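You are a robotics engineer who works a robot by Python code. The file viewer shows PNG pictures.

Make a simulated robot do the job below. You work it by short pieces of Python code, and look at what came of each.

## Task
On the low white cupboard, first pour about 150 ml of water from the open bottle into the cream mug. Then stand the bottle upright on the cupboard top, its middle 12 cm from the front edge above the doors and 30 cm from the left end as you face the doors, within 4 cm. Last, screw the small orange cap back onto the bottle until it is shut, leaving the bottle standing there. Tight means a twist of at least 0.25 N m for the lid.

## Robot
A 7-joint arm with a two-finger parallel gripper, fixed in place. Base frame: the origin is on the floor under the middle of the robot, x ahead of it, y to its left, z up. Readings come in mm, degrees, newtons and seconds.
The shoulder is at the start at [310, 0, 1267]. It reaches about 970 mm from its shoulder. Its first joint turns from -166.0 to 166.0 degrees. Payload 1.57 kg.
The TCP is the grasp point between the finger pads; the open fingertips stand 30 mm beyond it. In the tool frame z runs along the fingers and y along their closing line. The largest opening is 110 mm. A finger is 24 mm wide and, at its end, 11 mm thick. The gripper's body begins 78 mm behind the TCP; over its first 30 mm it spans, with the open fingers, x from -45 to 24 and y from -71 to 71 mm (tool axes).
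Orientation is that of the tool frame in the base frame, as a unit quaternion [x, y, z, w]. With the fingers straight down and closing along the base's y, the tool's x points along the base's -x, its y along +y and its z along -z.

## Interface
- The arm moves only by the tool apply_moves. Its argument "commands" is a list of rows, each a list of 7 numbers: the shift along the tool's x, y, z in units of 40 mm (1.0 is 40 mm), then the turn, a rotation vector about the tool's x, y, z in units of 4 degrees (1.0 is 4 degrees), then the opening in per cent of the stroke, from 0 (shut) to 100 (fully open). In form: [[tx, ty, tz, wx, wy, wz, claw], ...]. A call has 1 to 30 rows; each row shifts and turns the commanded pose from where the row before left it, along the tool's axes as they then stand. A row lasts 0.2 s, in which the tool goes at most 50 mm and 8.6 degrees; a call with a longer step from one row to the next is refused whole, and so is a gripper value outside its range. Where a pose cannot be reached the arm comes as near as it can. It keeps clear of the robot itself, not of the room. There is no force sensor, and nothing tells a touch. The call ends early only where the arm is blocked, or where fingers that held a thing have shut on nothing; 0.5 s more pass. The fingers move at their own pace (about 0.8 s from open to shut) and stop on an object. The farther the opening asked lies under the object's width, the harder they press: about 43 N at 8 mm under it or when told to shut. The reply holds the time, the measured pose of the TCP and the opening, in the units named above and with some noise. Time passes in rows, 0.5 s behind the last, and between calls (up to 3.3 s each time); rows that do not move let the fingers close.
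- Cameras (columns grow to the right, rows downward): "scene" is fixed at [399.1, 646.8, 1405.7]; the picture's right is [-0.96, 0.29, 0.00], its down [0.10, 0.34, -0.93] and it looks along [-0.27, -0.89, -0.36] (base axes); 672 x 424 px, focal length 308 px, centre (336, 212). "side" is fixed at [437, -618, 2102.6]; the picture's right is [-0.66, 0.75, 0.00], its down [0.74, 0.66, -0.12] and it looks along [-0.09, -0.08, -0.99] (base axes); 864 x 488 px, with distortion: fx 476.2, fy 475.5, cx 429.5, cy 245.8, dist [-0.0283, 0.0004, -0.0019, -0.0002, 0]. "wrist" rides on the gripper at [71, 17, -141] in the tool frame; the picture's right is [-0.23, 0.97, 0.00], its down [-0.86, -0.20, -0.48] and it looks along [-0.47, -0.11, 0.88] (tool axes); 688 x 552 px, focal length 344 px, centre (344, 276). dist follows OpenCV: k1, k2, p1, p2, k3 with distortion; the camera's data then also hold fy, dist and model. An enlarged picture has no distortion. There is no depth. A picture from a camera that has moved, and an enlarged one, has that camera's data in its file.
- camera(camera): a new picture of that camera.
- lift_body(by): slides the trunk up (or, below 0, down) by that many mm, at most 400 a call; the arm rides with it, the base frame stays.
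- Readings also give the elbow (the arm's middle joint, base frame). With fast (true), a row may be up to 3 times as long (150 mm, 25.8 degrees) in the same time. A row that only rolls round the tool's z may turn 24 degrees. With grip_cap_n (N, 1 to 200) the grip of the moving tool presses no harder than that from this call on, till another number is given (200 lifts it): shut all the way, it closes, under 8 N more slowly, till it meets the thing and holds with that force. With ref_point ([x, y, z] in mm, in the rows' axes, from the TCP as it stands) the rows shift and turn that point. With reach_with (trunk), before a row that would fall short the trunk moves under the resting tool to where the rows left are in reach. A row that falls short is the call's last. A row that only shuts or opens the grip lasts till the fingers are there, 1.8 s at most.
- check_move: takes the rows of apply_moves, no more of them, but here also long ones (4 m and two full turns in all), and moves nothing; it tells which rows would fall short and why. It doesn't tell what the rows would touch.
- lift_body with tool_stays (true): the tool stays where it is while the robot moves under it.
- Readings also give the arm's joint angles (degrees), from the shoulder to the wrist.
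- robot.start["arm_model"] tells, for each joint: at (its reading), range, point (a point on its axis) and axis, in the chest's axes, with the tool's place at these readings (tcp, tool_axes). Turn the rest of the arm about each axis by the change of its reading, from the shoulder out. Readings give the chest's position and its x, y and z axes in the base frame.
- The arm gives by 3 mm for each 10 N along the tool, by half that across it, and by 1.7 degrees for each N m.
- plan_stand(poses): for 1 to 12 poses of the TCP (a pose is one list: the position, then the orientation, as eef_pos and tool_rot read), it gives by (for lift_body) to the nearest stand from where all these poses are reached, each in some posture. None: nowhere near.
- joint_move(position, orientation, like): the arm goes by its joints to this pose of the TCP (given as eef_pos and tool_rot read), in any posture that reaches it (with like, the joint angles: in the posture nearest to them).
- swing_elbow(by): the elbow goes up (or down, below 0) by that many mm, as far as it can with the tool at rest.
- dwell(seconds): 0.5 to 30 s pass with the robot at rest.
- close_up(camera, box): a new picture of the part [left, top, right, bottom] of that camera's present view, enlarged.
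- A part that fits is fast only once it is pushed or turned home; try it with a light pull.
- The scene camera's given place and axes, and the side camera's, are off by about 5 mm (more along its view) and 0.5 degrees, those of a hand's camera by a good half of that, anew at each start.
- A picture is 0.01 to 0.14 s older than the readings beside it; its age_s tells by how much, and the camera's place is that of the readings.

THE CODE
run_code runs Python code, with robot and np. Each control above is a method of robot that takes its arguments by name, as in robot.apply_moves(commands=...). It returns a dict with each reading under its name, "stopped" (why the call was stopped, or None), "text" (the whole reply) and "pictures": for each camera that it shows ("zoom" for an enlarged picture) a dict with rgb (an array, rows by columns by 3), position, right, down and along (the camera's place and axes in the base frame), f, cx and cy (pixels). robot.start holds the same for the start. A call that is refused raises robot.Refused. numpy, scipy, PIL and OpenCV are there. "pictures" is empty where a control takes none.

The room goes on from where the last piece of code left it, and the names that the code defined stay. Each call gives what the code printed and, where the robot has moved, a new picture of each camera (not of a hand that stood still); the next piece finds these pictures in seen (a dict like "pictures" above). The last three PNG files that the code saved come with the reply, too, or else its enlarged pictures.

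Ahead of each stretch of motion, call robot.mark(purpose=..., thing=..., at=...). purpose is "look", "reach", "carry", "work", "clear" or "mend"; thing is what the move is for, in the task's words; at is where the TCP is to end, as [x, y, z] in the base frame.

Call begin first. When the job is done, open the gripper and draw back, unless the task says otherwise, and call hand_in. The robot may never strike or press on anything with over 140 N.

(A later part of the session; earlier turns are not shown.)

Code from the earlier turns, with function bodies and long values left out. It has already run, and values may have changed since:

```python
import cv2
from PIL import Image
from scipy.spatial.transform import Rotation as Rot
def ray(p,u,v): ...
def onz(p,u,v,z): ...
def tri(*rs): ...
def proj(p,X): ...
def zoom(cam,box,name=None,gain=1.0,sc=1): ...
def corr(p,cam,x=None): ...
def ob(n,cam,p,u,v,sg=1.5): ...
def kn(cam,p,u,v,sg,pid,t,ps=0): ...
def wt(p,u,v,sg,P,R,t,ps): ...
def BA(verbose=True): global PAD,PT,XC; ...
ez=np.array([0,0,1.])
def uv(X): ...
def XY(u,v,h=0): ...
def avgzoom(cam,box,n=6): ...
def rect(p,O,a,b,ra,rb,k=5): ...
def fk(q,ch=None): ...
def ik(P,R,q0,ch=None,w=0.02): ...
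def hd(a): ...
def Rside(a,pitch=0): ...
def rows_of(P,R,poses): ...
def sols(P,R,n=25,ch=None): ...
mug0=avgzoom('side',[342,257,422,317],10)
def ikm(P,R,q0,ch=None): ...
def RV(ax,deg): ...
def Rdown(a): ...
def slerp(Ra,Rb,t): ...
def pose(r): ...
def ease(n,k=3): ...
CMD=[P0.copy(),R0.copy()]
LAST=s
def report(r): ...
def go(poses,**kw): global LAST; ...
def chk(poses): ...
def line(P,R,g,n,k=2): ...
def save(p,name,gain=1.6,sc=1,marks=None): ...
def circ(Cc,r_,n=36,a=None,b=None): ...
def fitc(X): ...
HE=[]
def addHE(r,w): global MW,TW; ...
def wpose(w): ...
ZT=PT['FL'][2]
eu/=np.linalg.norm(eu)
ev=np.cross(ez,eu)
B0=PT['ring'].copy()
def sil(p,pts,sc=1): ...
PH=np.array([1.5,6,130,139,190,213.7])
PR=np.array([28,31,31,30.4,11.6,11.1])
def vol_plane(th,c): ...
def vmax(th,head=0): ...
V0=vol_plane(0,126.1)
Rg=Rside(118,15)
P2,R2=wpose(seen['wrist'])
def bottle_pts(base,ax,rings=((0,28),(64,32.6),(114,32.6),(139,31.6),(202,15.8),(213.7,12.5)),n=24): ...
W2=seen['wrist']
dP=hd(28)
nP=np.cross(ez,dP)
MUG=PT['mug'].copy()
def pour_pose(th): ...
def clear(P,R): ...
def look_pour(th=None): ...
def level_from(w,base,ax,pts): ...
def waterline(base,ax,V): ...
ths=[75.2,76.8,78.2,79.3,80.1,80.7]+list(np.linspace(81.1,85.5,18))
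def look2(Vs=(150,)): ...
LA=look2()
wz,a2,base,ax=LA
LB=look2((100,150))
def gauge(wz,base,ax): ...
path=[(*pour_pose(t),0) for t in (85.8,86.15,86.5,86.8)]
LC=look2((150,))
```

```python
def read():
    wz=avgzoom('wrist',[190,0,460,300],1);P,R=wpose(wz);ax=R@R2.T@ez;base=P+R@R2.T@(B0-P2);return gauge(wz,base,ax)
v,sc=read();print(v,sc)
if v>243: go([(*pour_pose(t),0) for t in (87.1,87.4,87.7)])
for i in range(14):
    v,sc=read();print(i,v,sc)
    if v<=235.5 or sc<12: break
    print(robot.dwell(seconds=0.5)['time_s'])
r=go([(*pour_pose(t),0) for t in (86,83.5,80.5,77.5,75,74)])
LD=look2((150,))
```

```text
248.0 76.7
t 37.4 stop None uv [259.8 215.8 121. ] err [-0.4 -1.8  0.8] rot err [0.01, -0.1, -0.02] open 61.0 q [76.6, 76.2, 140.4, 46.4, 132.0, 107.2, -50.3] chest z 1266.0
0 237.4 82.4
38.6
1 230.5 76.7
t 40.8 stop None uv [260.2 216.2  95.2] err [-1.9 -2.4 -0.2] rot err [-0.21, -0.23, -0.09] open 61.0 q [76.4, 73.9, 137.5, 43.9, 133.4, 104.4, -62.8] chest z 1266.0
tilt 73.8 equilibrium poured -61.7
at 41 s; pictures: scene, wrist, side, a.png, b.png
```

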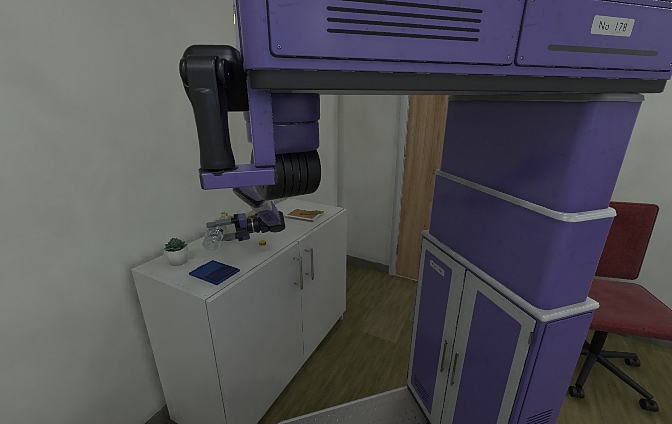

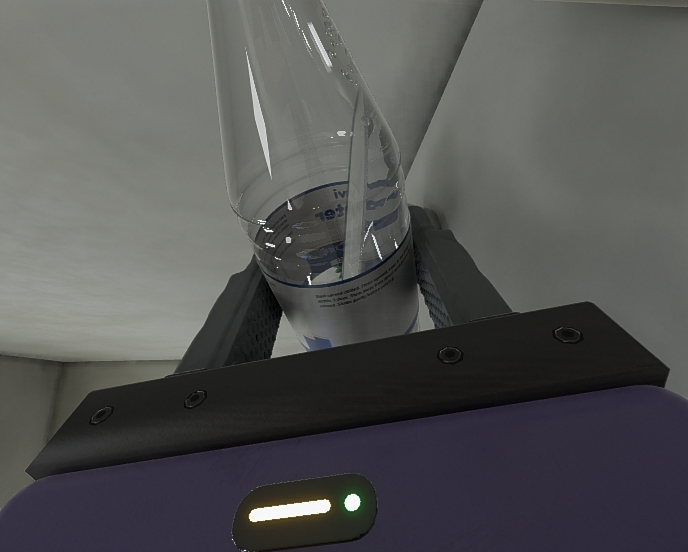

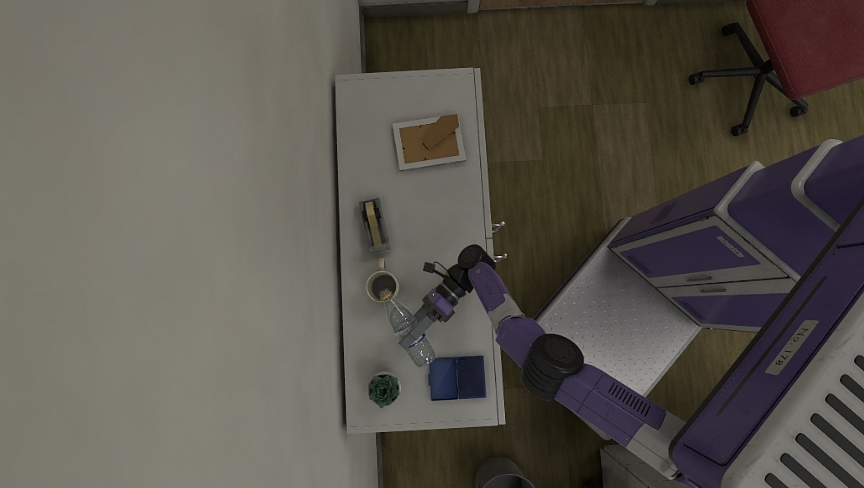

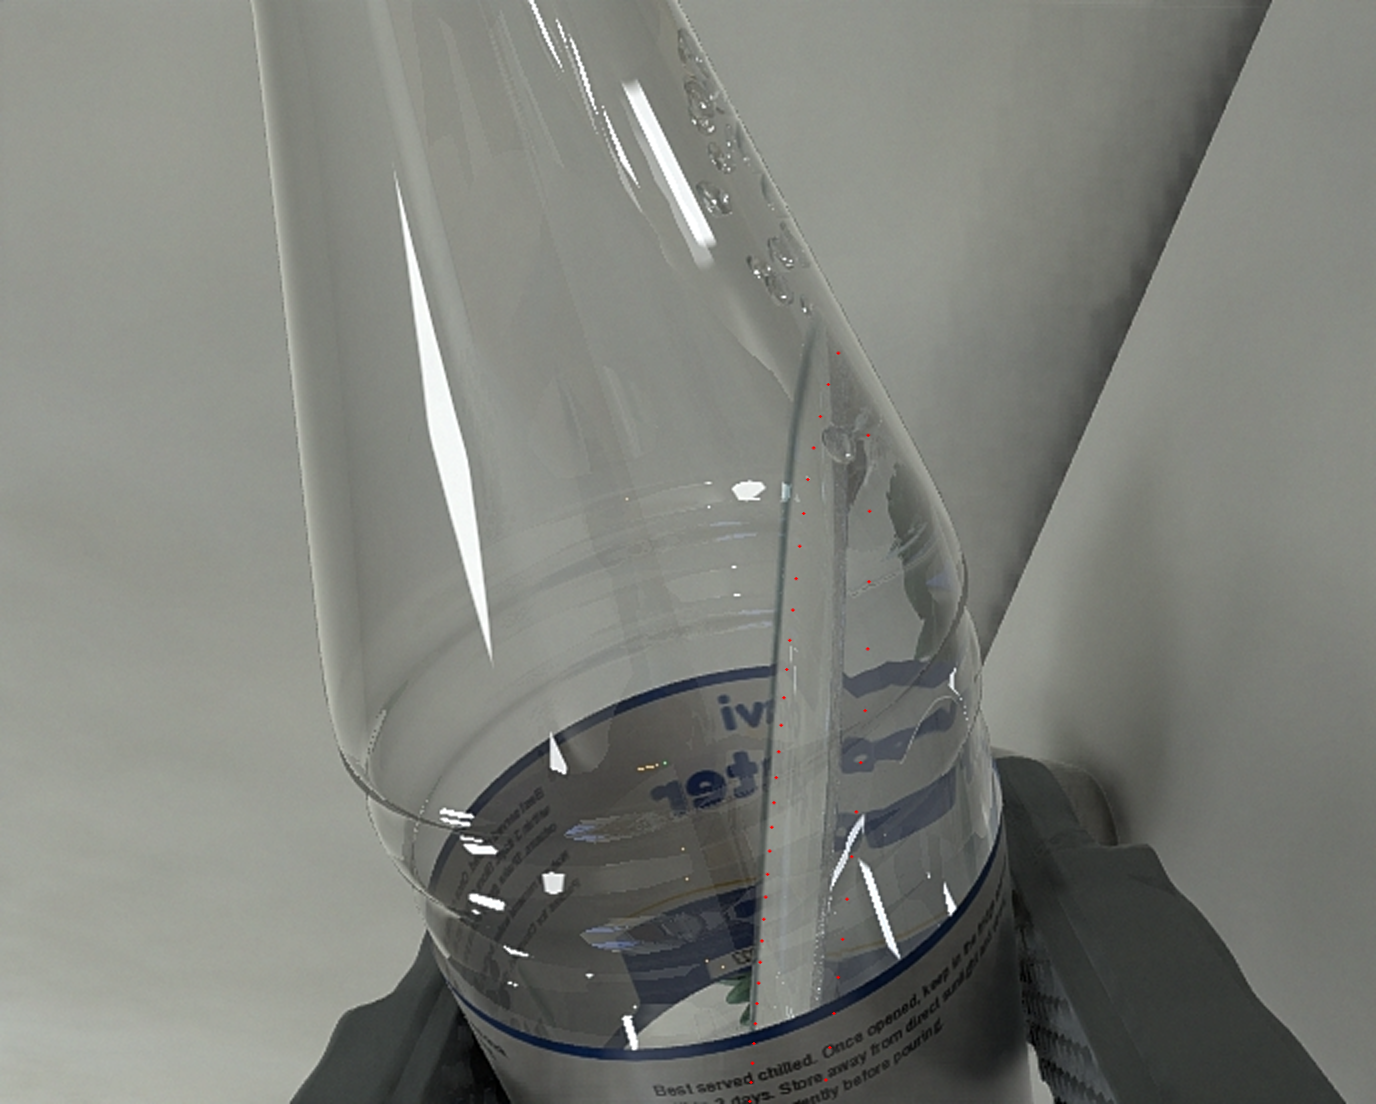

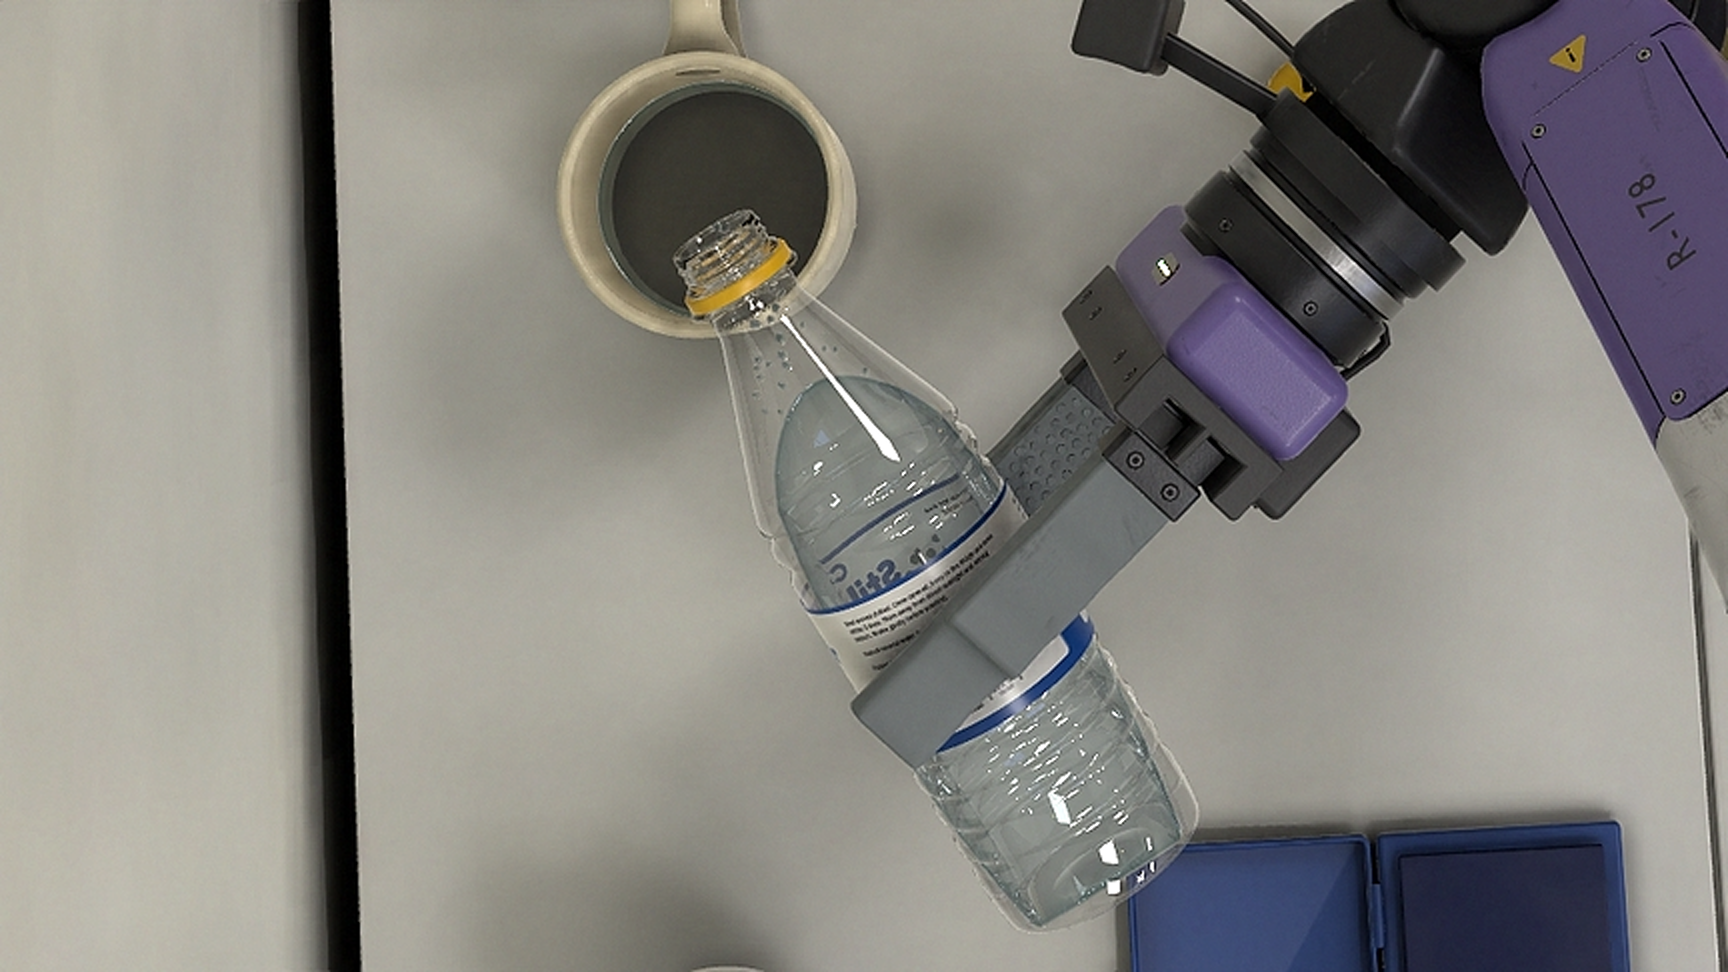

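```python
LE=look2((150,));wz,a2,base,ax=LE;print(gauge(wz,base,ax))
mug1=avgzoom('side',[342,257,422,317],4)
q=corr(mug1,'side')
def polar(p,angs,rad):
    g=p['rgb'].astype(np.float32).mean(2);U=proj(q,np.array([[MUG+hd(a)*r_ for r_ in rad] for a in angs]).reshape(-1,3)).reshape(len(angs),len(rad),2).astype(np.float32)-.5
    return cv2.remap(g,U[...,0],U[...,1],cv2.INTER_CUBIC)
angs=np.arange(10,131,15);rad=np.arange(15,46,0.05)
for p in (mug0,mug1):
    G=polar(p,angs,rad);d=cv2.GaussianBlur(np.gradient(G,axis=1),(15,1),3)
    sel=(rad<33)&(rad>(18 if p is mug0 else 26));e=rad[sel][d[:,sel].argmax(1)]
    hh=[]
    for a,r_ in zip(angs,e):
        X=MUG+hd(a)*r_;dd=(X-q['position']);t=np.linspace(1,1.1,3000);Y=q['position']+t[:,None]*dd;h=Y[:,2]-ZT
        hh.append([h[np.argmax(np.linalg.norm((Y-MUG)[:,:2],axis=1)>R_)] for R_ in (35,35.5,36,36.5)])
    print(e,np.mean(hh,0),np.array(hh)[:,2])
c=proj(q,MUG)[0]
ims=[]
for p in (mug0,mug1):
    crop=p['rgb'][int(c[1])-140:int(c[1])+140,int(c[0])-140:int(c[0])+140]
    ims.append(cv2.resize(np.clip(255*(crop/160)**0.8,0,255).astype(np.uint8),None,fx=3,fy=3,interpolation=cv2.INTER_CUBIC))
Image.fromarray(np.hstack(ims)).save('b.png')
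```

```text
tilt 73.8 equilibrium poured -61.7
(np.float64(122.8), 14.0)
[26.5 25.1 24.1 23.5 23.3 23.7 24.4 25.6 27.1] [ 4.8  0.5 -3.9 -8.2] [-5.4 -3.5 -2.5 -2.4 -2.5 -2.5 -3.1 -4.7 -8.1]
[30.2 29.4 28.7 28.4 28.3 28.5 28.9 29.5 30.3] [43.9 39.5 35.2 30.8] [32.9 36.4 37.1 37.8 37.8 37.8 36.2 32.7 27.9]
at 41 s; pictures: a.png, b.png
```

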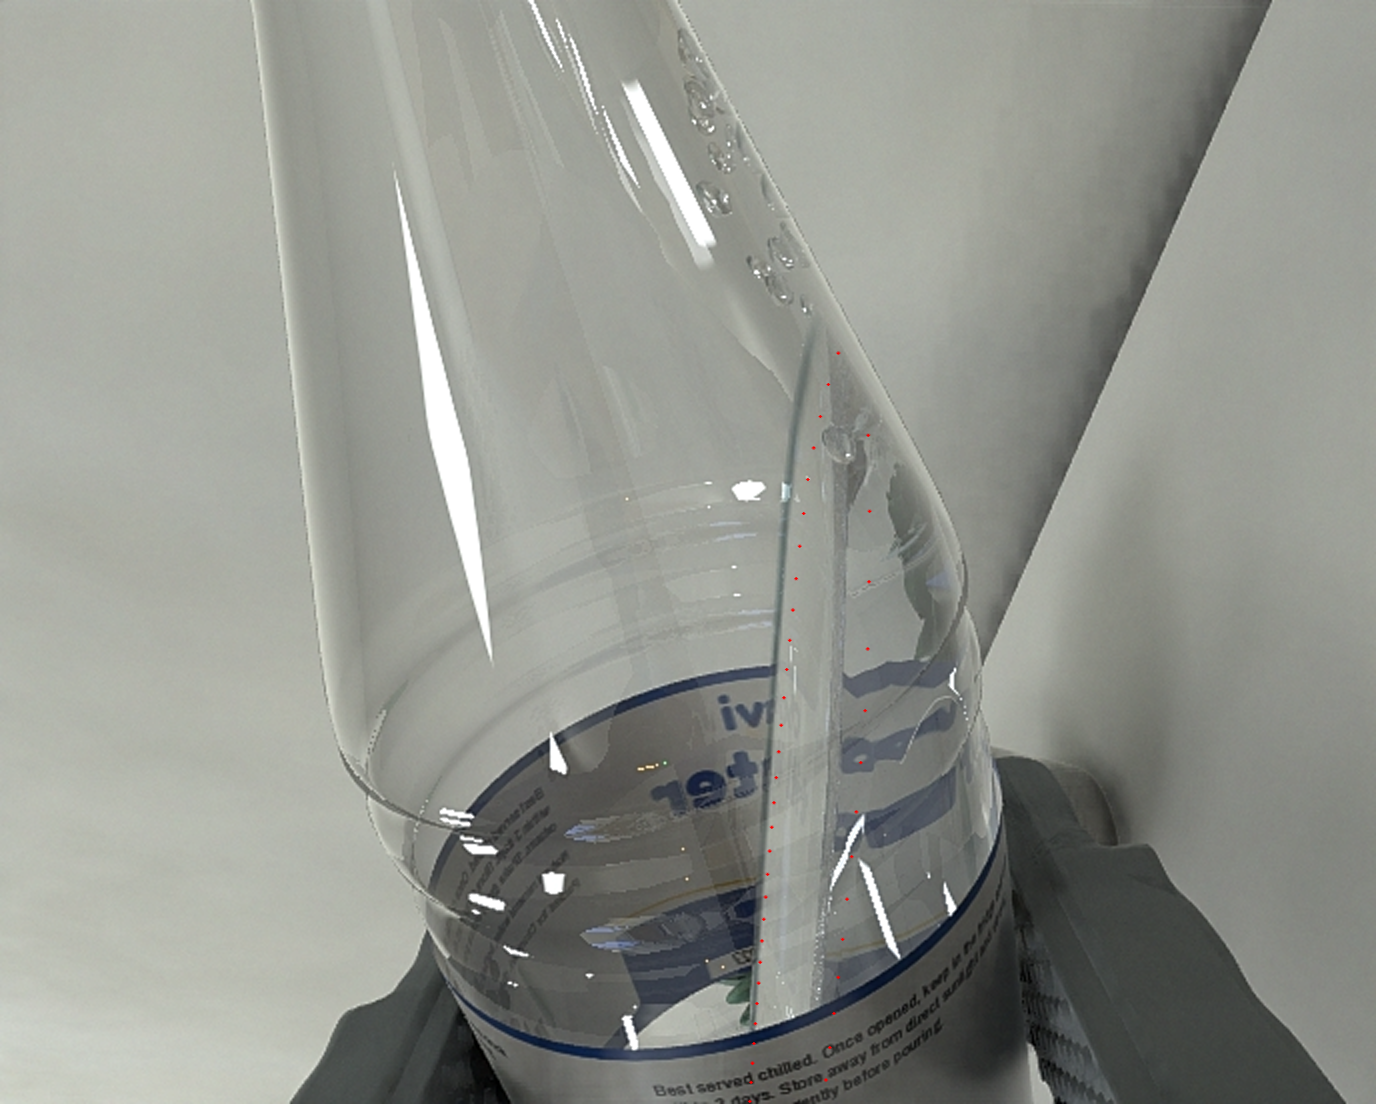

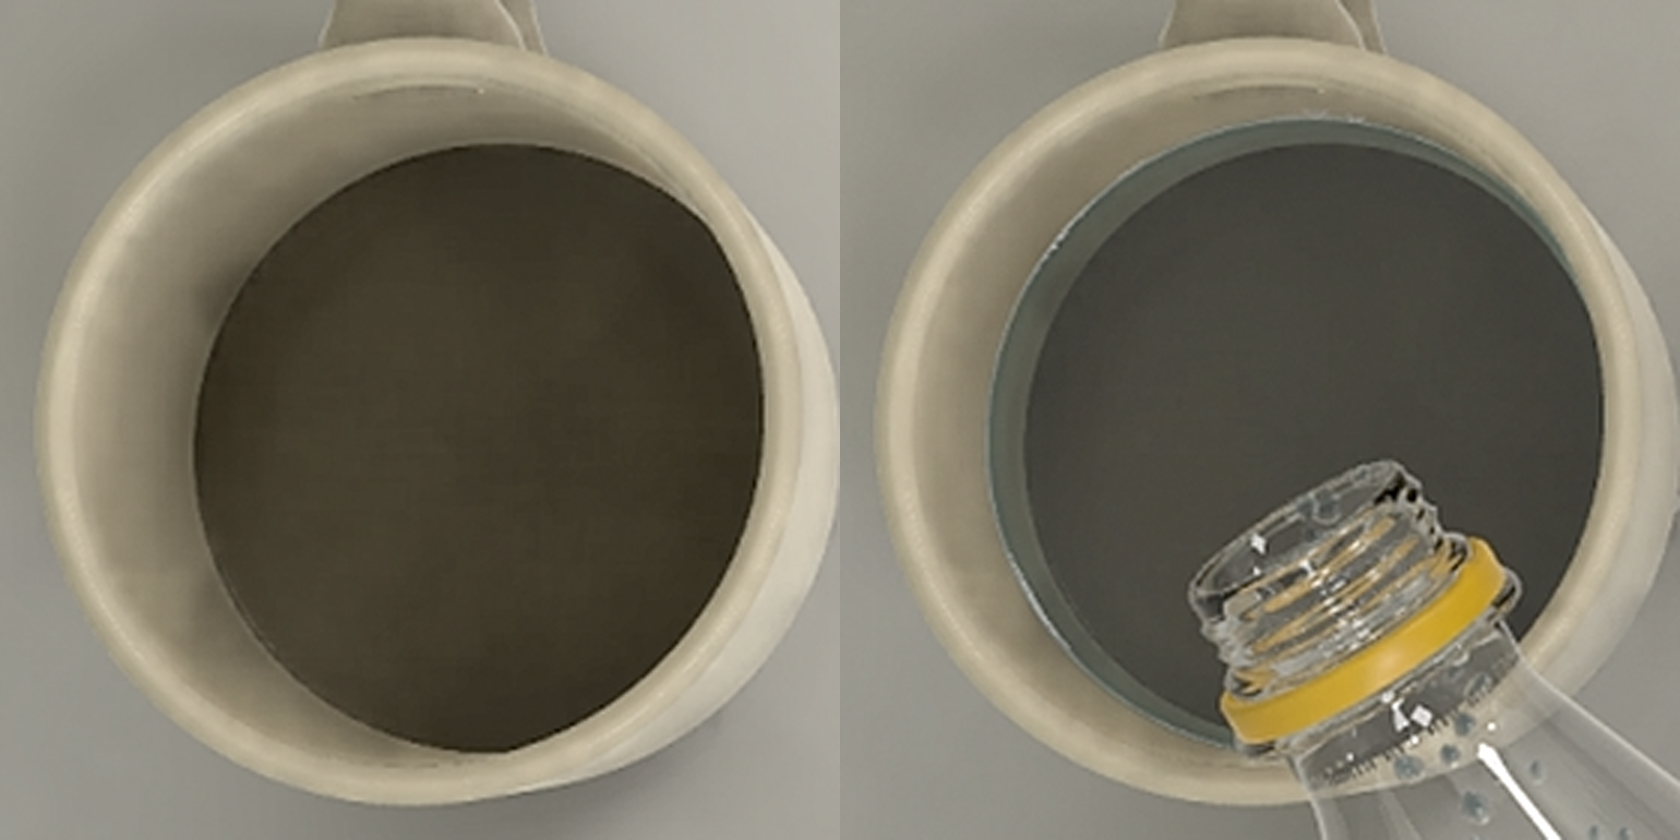

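```python
Pn,Rn=wpose(LE[0]);print(uv(Pn)-uv(CMD[0]))
CMD[0]=Pn.copy()
Pt=XY(299,113,88.4)
Pa=CMD[0].copy();path=[]
n=17
for i,t in enumerate(ease(n,2)):
    th=74*(1-min(1,t/0.93));sft=t*t*(3-2*t)
    P=Pa+(Pt-Pa)*sft-dP*14*np.sin(np.pi*min(1,t*1.3));P[2]=ZT+np.interp(t,[0,.25,.6,.85,1],[uv(Pa)[2],106,115,110,101])
    path.append((P,RV(nP,th)@Rg,0))
for h in (96,92.5,90.3,89,88.4): path.append((XY(299,113,h),Rg,0))
print([clear(P,R) for P,R,g in path])
t=chk(path);print(t)
if t.startswith('every'):
    robot.mark(purpose='carry',thing='open bottle',at=Pt.tolist())
    r=go(path)
    a,b,w,base,ax=look_pour();print(uv(base))
    a=avgzoom('side',[395,265,495,350],1);b=avgzoom('scene',[200,200,300,262],1)
    save(a,'a.png',1.8,1,proj(corr(a,'side'),bottle_pts(base,ax,((202,15),),n=12)));save(b,'b.png',1.8,2,proj(corr(b,'scene'),bottle_pts(base,ax,n=12)))
```

```text
[-3.9 -3.   0.2]
[[15, 46, 38], [23, 47, 36], [34, 51, 32], [46, 57, 29], [56, 65, 27], [65, 74, 24], [73, 85, 22], [81, 95, 21], [89, 107, 20], [96, 118, 21], [101, 130, 19], [105, 141, 18], [108, 151, 18], [112, 158, 17], [114, 164, 16], [115, 165, 13], [115, 166, 12], [115, 166, 7], [115, 166, 4], [115, 166, 1], [115, 166, 0], [115, 166, -1]]
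every row is in reach
t 45.3 stop None uv [302.7 115.   90.4] err [3.7 2.  2. ] rot err [-0.0, 0.15, -0.16] open 61.0 q [68.8, 79.2, 129.3, 80.3, 140.4, 112.6, -146.7] chest z 1266.0
tilt 0.32
[302.6 115.4  -0.7]
at 45 s; pictures: scene, wrist, side, c.png, a.png, b.png
```

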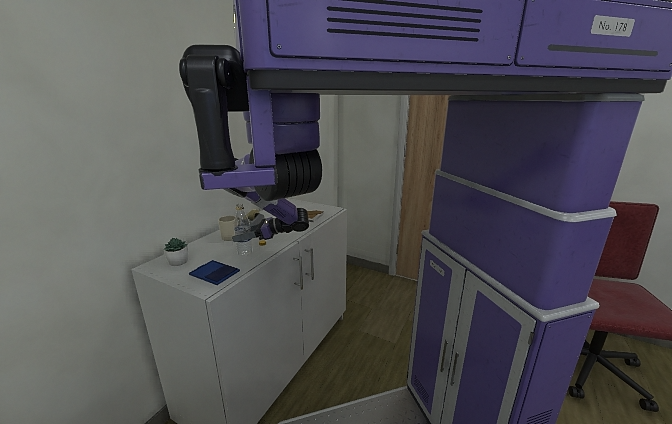

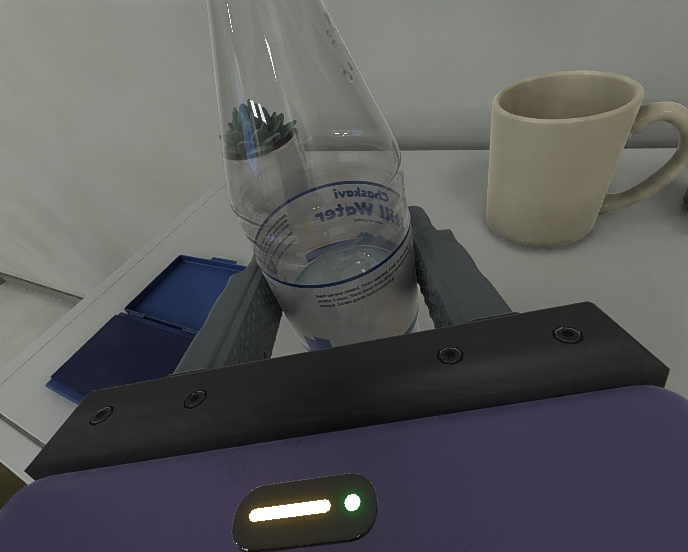

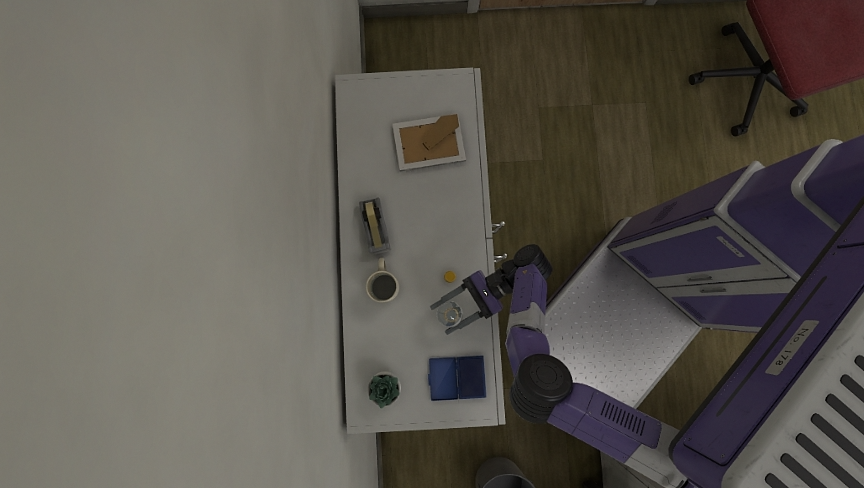

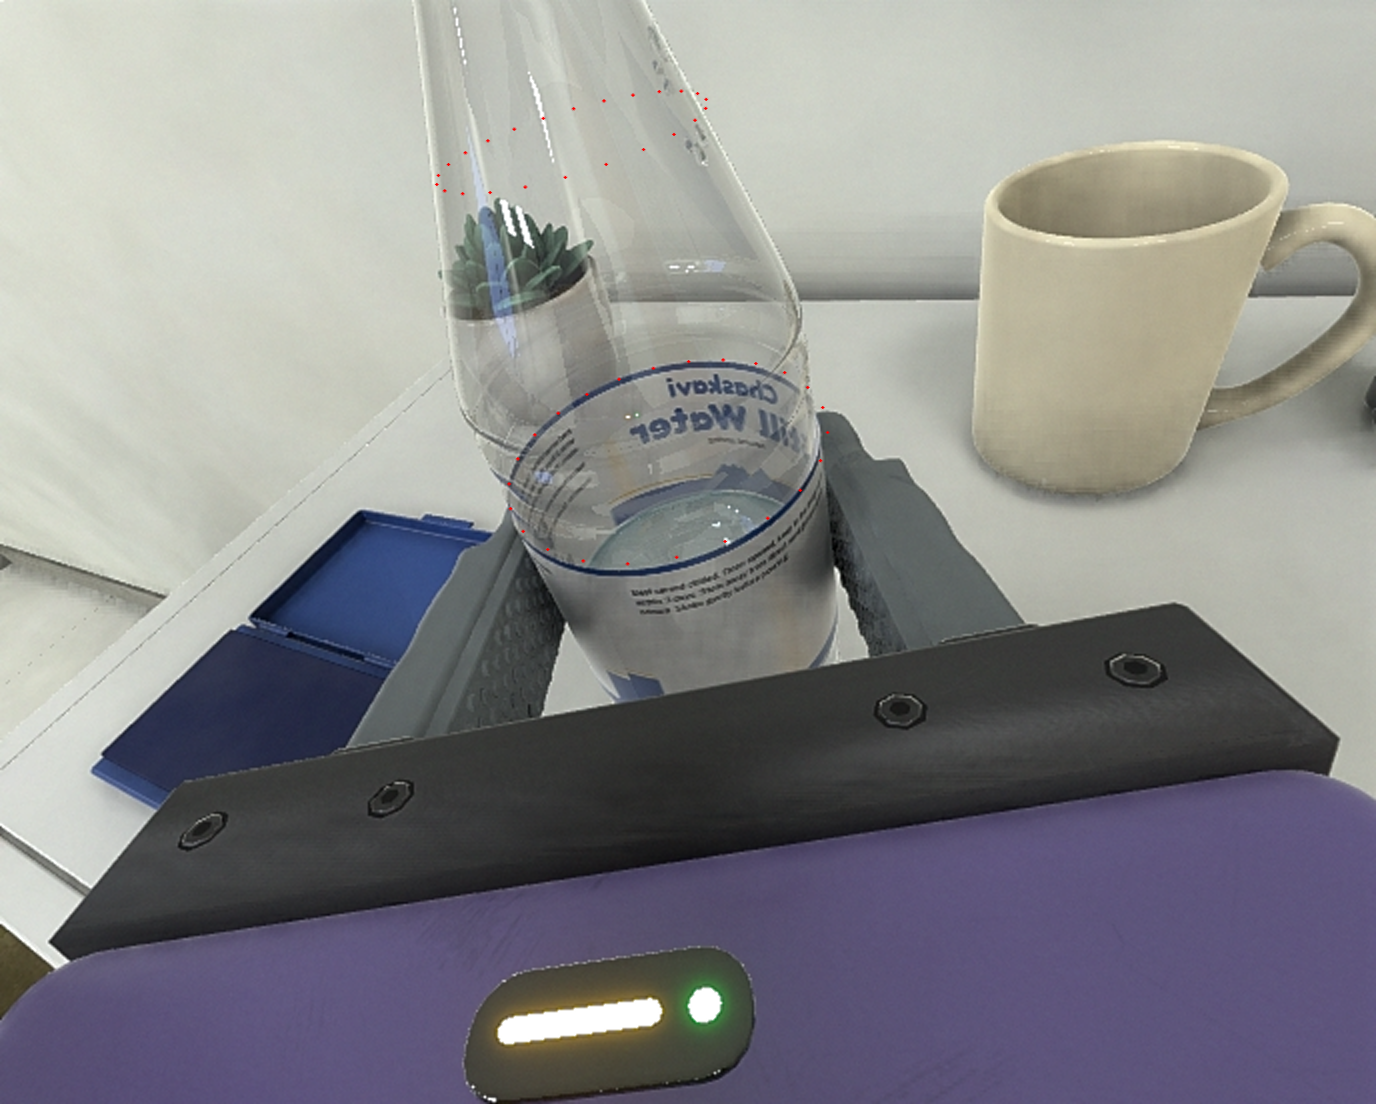

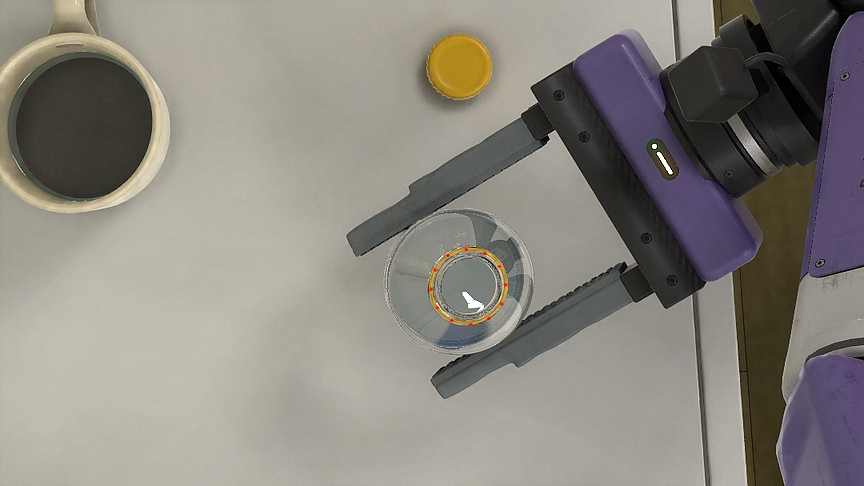

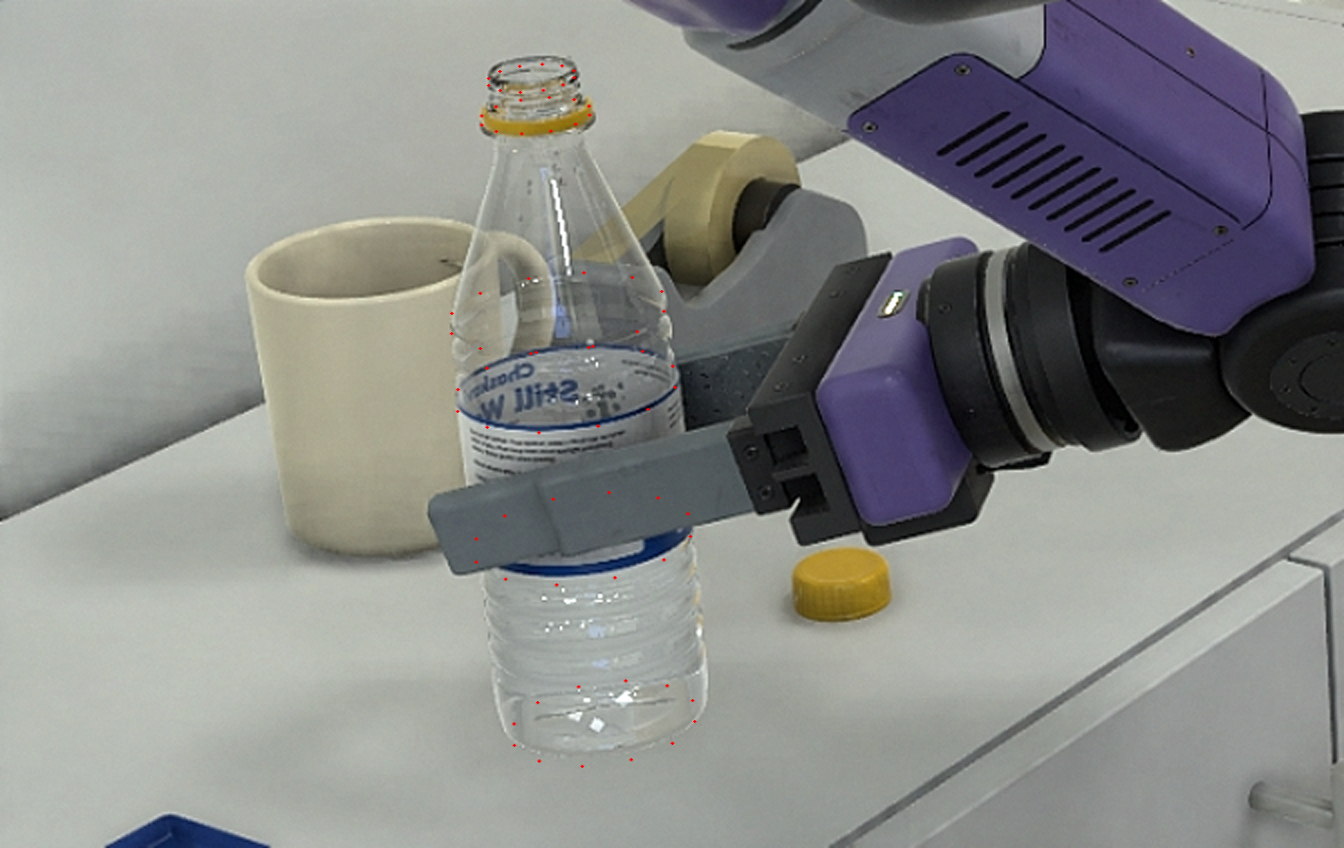

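```python
X,e=tri(ray(corr(a,'side'),468.5,286),ray(corr(b,'scene'),537/2,113/2));print('ring',uv(X),e)
q=corr(W2,'wrist')
for u,v in [(735,488),(680,497),(620,530),(780,497)]:
    o,d=ray(q,u/2,v/2);t=np.arange(260,100,-0.02);Y=o+t[:,None]*d;i=np.argmax(np.linalg.norm((Y-B0)[:,:2],axis=1)<31);h=Y[i,2]-ZT;print(round(h,1),round(V0-vol_plane(0,h),1),end=' | ')
for u,v in [(705,316),(600,331)]:
    o,d=ray(q,u/2,v/2);t=np.arange(260,100,-0.02);Y=o+t[:,None]*d;i=np.argmax(np.linalg.norm((Y-B0)[:,:2],axis=1)<31);h=Y[i,2]-ZT;print('before',round(h,1),end=' | ')
CMD[0]=CMD[0]+2.9*eu+1.5*ev+0.3*ez
B1=X.copy();B1[2]=ZT;CAP=PT['cap'].copy()
def box(x,y,z,st=6):
    g=[np.linspace(a_,b_,max(2,int(abs(b_-a_)/st)+1)) for a_,b_ in (x,y,z)];return np.array(np.meshgrid(*g)).reshape(3,-1).T
def hand(g):
    o=g*0.55
    parts=[box((-12,12),(sg*o,sg*(o+16)),(-78,30),4) for sg in (1,-1)]+[box((-15,15),(-o-17,o+17),(-95,-78)),box((-24,24),(-56,56),(-130,-78)),box((-45,-20),(-20,20),(-125,-78)),box((40,100),(0,38),(-185,-138))]
    parts+=[circ(np.array([0,0,z]),42 if z>-200 else 50,24,np.array([1.,0,0]),np.array([0,1.,0])) for z in range(-290,-125,10)]
    return np.vstack(parts)
def hclear(P,R,g):
    X=P+hand(g)@R.T;h=X[:,2]-ZT
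    rb=np.interp(h,[0,139,185,214],[32.7,32,16.7,16.7])
    cb=np.hypot(np.maximum(np.linalg.norm((X-B1)[:,:2],axis=1)-rb,0),np.maximum(h-214,0)).min()
    cm=np.hypot(np.maximum(np.linalg.norm((X-MUG)[:,:2],axis=1)-41,0),np.maximum(h-96,0)).min()
    return [round(cb),round(cm),round(h.min())]
from scipy.interpolate import PchipInterpolator
def spline(keys,ns):
    # keys: (P,R,g); ns: row index of each key
    f=PchipInterpolator(ns,np.array([k[0] for k in keys]));from scipy.spatial.transform import Slerp
    sl=Slerp(ns,Rot.from_matrix([k[1] for k in keys]))
    return [(f(i),sl(i).as_matrix(),float(np.interp(i,ns,[k[2] for k in keys]))) for i in range(1,ns[-1]+1)]
Rc=Rdown(10);Pa=CMD[0]-ez*0.8
keys=[(Pa,Rg,95),(Pa-hd(118)*12+ez*3,Rside(118,18),95),(Pa-hd(118)*76+ez*12,Rside(116,34),95),(XY(385,42,100),slerp(Rside(116,34),Rc,.25),85),(XY(412,78,88),slerp(Rside(116,34),Rc,.67),60),(XY(404,101,68),slerp(Rside(116,34),Rc,.96),50),(XY(401.4,104.4,55),Rc,48)]
path=spline(keys,[0,1,4,8,14,19,21])
print();print([hclear(*p) for p in path],hclear(XY(401.4,104.4,32),Rc,48))
rw=np.array(rows_of(*CMD,path));print(np.linalg.norm(rw[:,:3],axis=1)*40,np.linalg.norm(rw[:,3:6],axis=1)*4)
```

```text
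ring [302.3 114.5 202. ] [0.1, 0.1]
76.5 149.4 | 75.9 151.7 | 75.3 153.2 | 76.5 149.4 | before 125.7 | before 127.4 | 
[[20, 80, 70], [19, 97, 72], [25, 119, 73], [34, 135, 73], [31, 150, 69], [27, 162, 65], [23, 170, 62], [15, 174, 59], [11, 162, 57], [14, 149, 54], [18, 135, 51], [23, 124, 49], [30, 116, 47], [36, 111, 46], [34, 107, 45], [30, 102, 43], [31, 99, 41], [27, 96, 39], [23, 96, 36], [20, 95, 31], [19, 89, 25]] [19, 83, 2]
[12.2 20.7 25.1 19.  13.6 14.4 13.1  9.5  8.   8.8  9.   8.5  7.3  5.6
  5.2  6.5  7.1  7.   6.3  6.5  7.3] [3.  5.4 5.4 5.4 7.2 7.2 7.2 7.2 8.1 8.1 8.1 8.1 8.1 8.1 6.7 6.7 6.7 6.7
 6.7 2.3 2.3]
at 45 s; pictures: none, as the robot has not moved
```

```python
keys=[(Pa,Rg,95),(Pa-hd(118)*12+ez*3,Rside(118,19),95),(Pa-hd(118)*76+ez*12,Rside(116,36),95),(XY(384,33,102),slerp(Rside(116,36),Rc,.25),82),(XY(412,73,92),slerp(Rside(116,36),Rc,.67),60),(XY(404,101,70),slerp(Rside(116,36),Rc,.96),50),(XY(401.4,104.4,55),Rc,48)]
path=spline(keys,[0,1,4,8,14,19,21])
print([hclear(*p)[0] for p in path])
t=chk([(Pa,Rg,0),(Pa,Rg,95)]+path);print(t)
if t.startswith('every'):
    robot.mark(purpose='clear',thing='open bottle',at=Pa.tolist())
    r=go([(Pa,Rg,0),(Pa,Rg,95)])
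    if not r['stopped'] and r['opening']>95:
        robot.mark(purpose='reach',thing='small orange cap',at=XY(401.4,104.4,33).tolist())
        r=go(path)
```

```text
[20, 19, 25, 35, 33, 32, 30, 24, 18, 18, 22, 25, 31, 37, 37, 32, 32, 28, 23, 20, 19]
every row is in reach
t 46.3 stop None uv [302.1 115.5  87.9] err [ 0.2  1.  -0. ] rot err [-0.23, 0.15, -0.05] open 104.1 q [68.8, 79.1, 129.3, 80.3, 140.4, 112.6, -146.7] chest z 1266.0
t 51.1 stop None uv [401.7 105.4  54.6] err [ 0.3  1.  -0.4] rot err [-0.05, -0.15, -0.28] open 54.3 q [58.1, 84.6, 111.1, 63.3, 85.4, 68.7, 3.3] chest z 1266.1
at 51 s; pictures: scene, wrist, side
```

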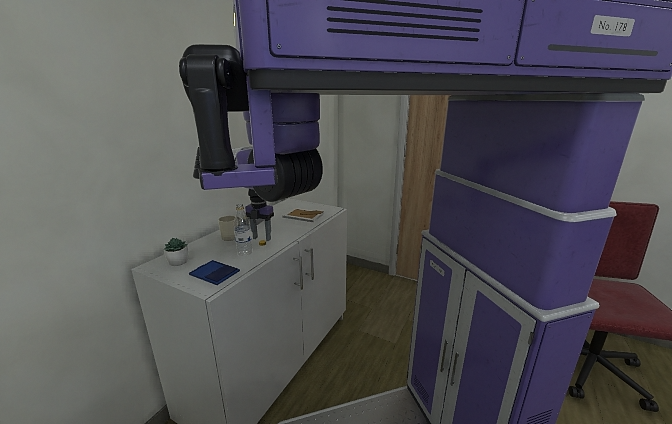

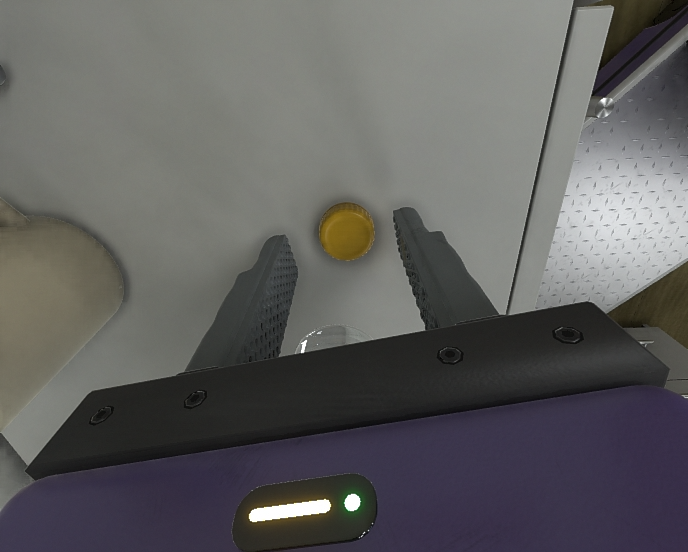

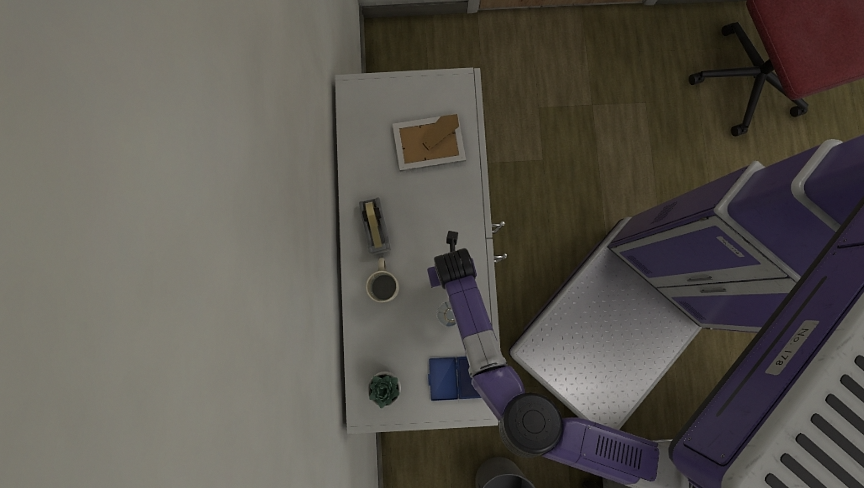

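```python
def tcam(p):
    q=dict(p);q['position']=TW0;q['right'],q['down'],q['along']=MW0.T;return corr(q,'wrist')
# hand-eye as used in the adjustment
TW0=np.clip(np.mean([h[0] for h in HE[:2]],0),[70.5,16.5,-141.5],[71.5,17.5,-140.5]);U,_,Vt=np.linalg.svd(np.mean([h[1] for h in HE[:2]],0));MW0=U@Vt
ex=np.array([1.,0,0]);ey=np.array([0,1.,0])
wc=avgzoom('wrist',[265,180,425,300],2);sc_=avgzoom('scene',[210,195,300,257],3)
P3,R3=CMD[0]+0.5*ev,CMD[1]
ct=R3.T@(CAP-P3);print(ct,uv(wpose(wc)[0]),uv(fk(LAST['joint angles'])[0]))
o=LAST['opening']/2
tp=np.array([[x,sg*(o+PAD),30] for x in (12,-12) for sg in (1,-1)])
save(wc,'a.png',1.7,2,proj(tcam(wc),np.r_[circ(ct,14.5,24,ex,ey),circ(ct+[0,0,13],15.6,24,ex,ey),tp]))
tp2=np.array([[x,sg*(o+d),30] for x in (12,-12) for sg in (1,-1) for d in (PAD,11)])
save(sc_,'b.png',1.7,2,proj(corr(sc_,'scene'),np.r_[P3+tp2@R3.T,circ(CAP,14.5,12),circ(CAP-ez*13.2,15.6,12),bottle_pts(B1,ez,((213.7,12.5),(202,15.8)),12)]))
```

```text
[-0.1  0.5 41.8] [401.8 103.5  55.8] [401.5 103.9  57.1]
at 51 s; pictures: a.png, b.png
```

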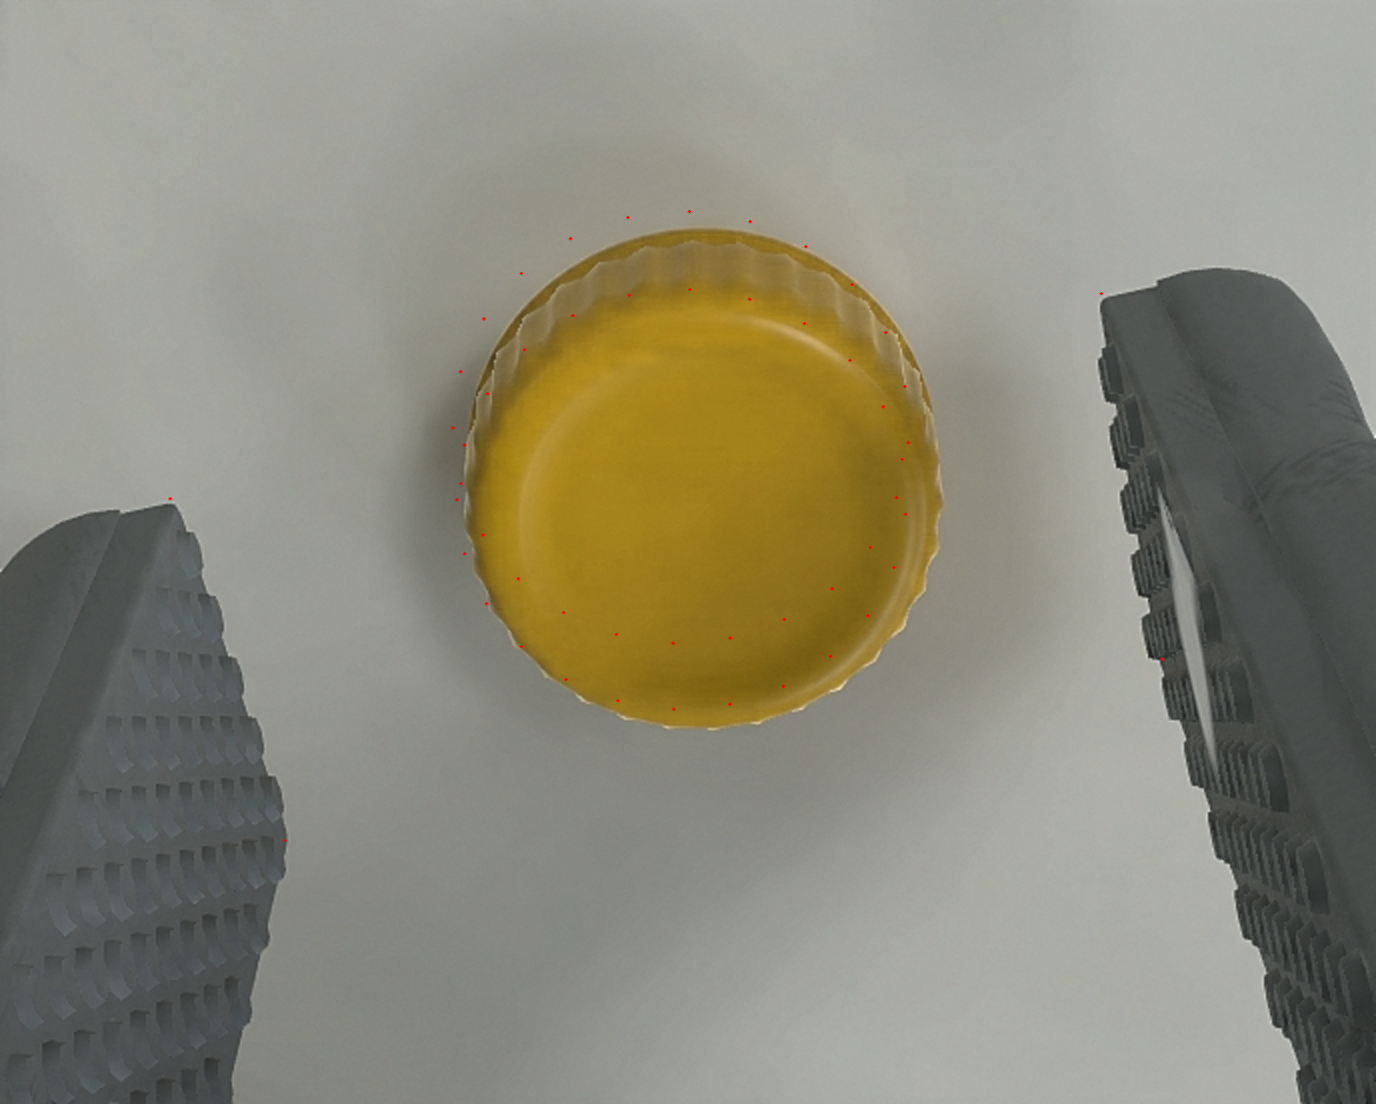

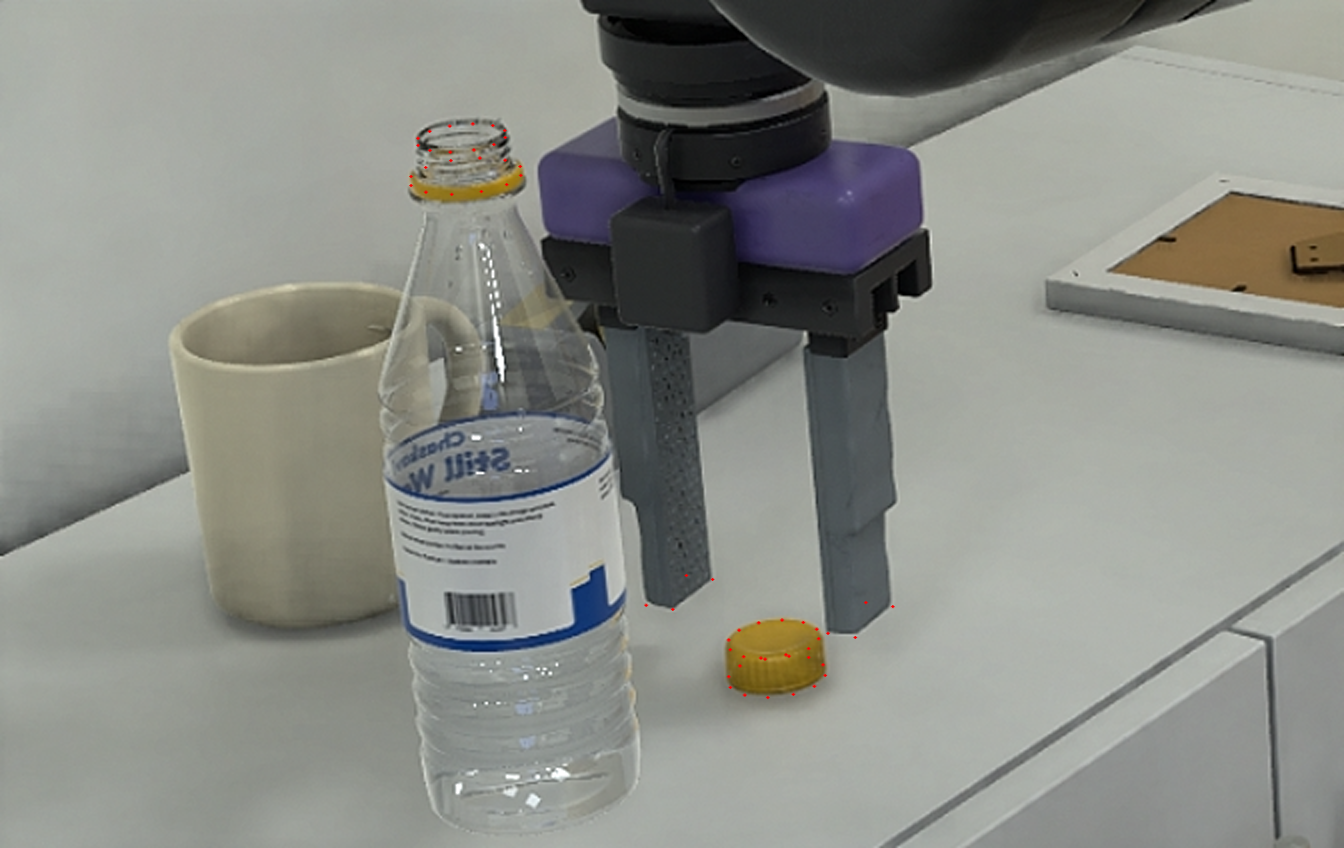

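```python
Pc=CMD[0]+Rc@np.array([-1.4,1.3,0]);Pc[2]=ZT+32.4
path=line(Pc,Rc,40,5,2)
robot.mark(purpose='reach',thing='small orange cap',at=Pc.tolist())
r=go(path+[(Pc,Rc,36),(Pc,Rc,0)],grip_cap_n=200)
def look_cap(ct=(0,0,19.8)):
    ct=np.array(ct,float)
    wc=avgzoom('wrist',[265,180,425,300],1);sc_=avgzoom('scene',[210,195,300,257],2)
    o=LAST['opening']/2;tp=np.array([[x,sg*(o+PAD),30] for x in (12,-12) for sg in (1,-1)])
    save(wc,'a.png',1.7,2,proj(tcam(wc),np.r_[circ(ct+[0,0,2],15.6,24,ex,ey),circ(ct+[0,0,13],15.6,24,ex,ey),tp]))
    save(sc_,'b.png',1.7,2)
    return wc,sc_
wc1,sc1=look_cap()
```

```text
t 53.3 stop None uv [401.3 105.1  33.3] err [1.  2.3 0.9] rot err [-0.2, -0.11, -0.28] open 30.1 q [58.8, 82.5, 111.8, 61.3, 86.0, 67.4, 4.1] chest z 1266.1
at 53 s; pictures: scene, wrist, side, a.png, b.png
```

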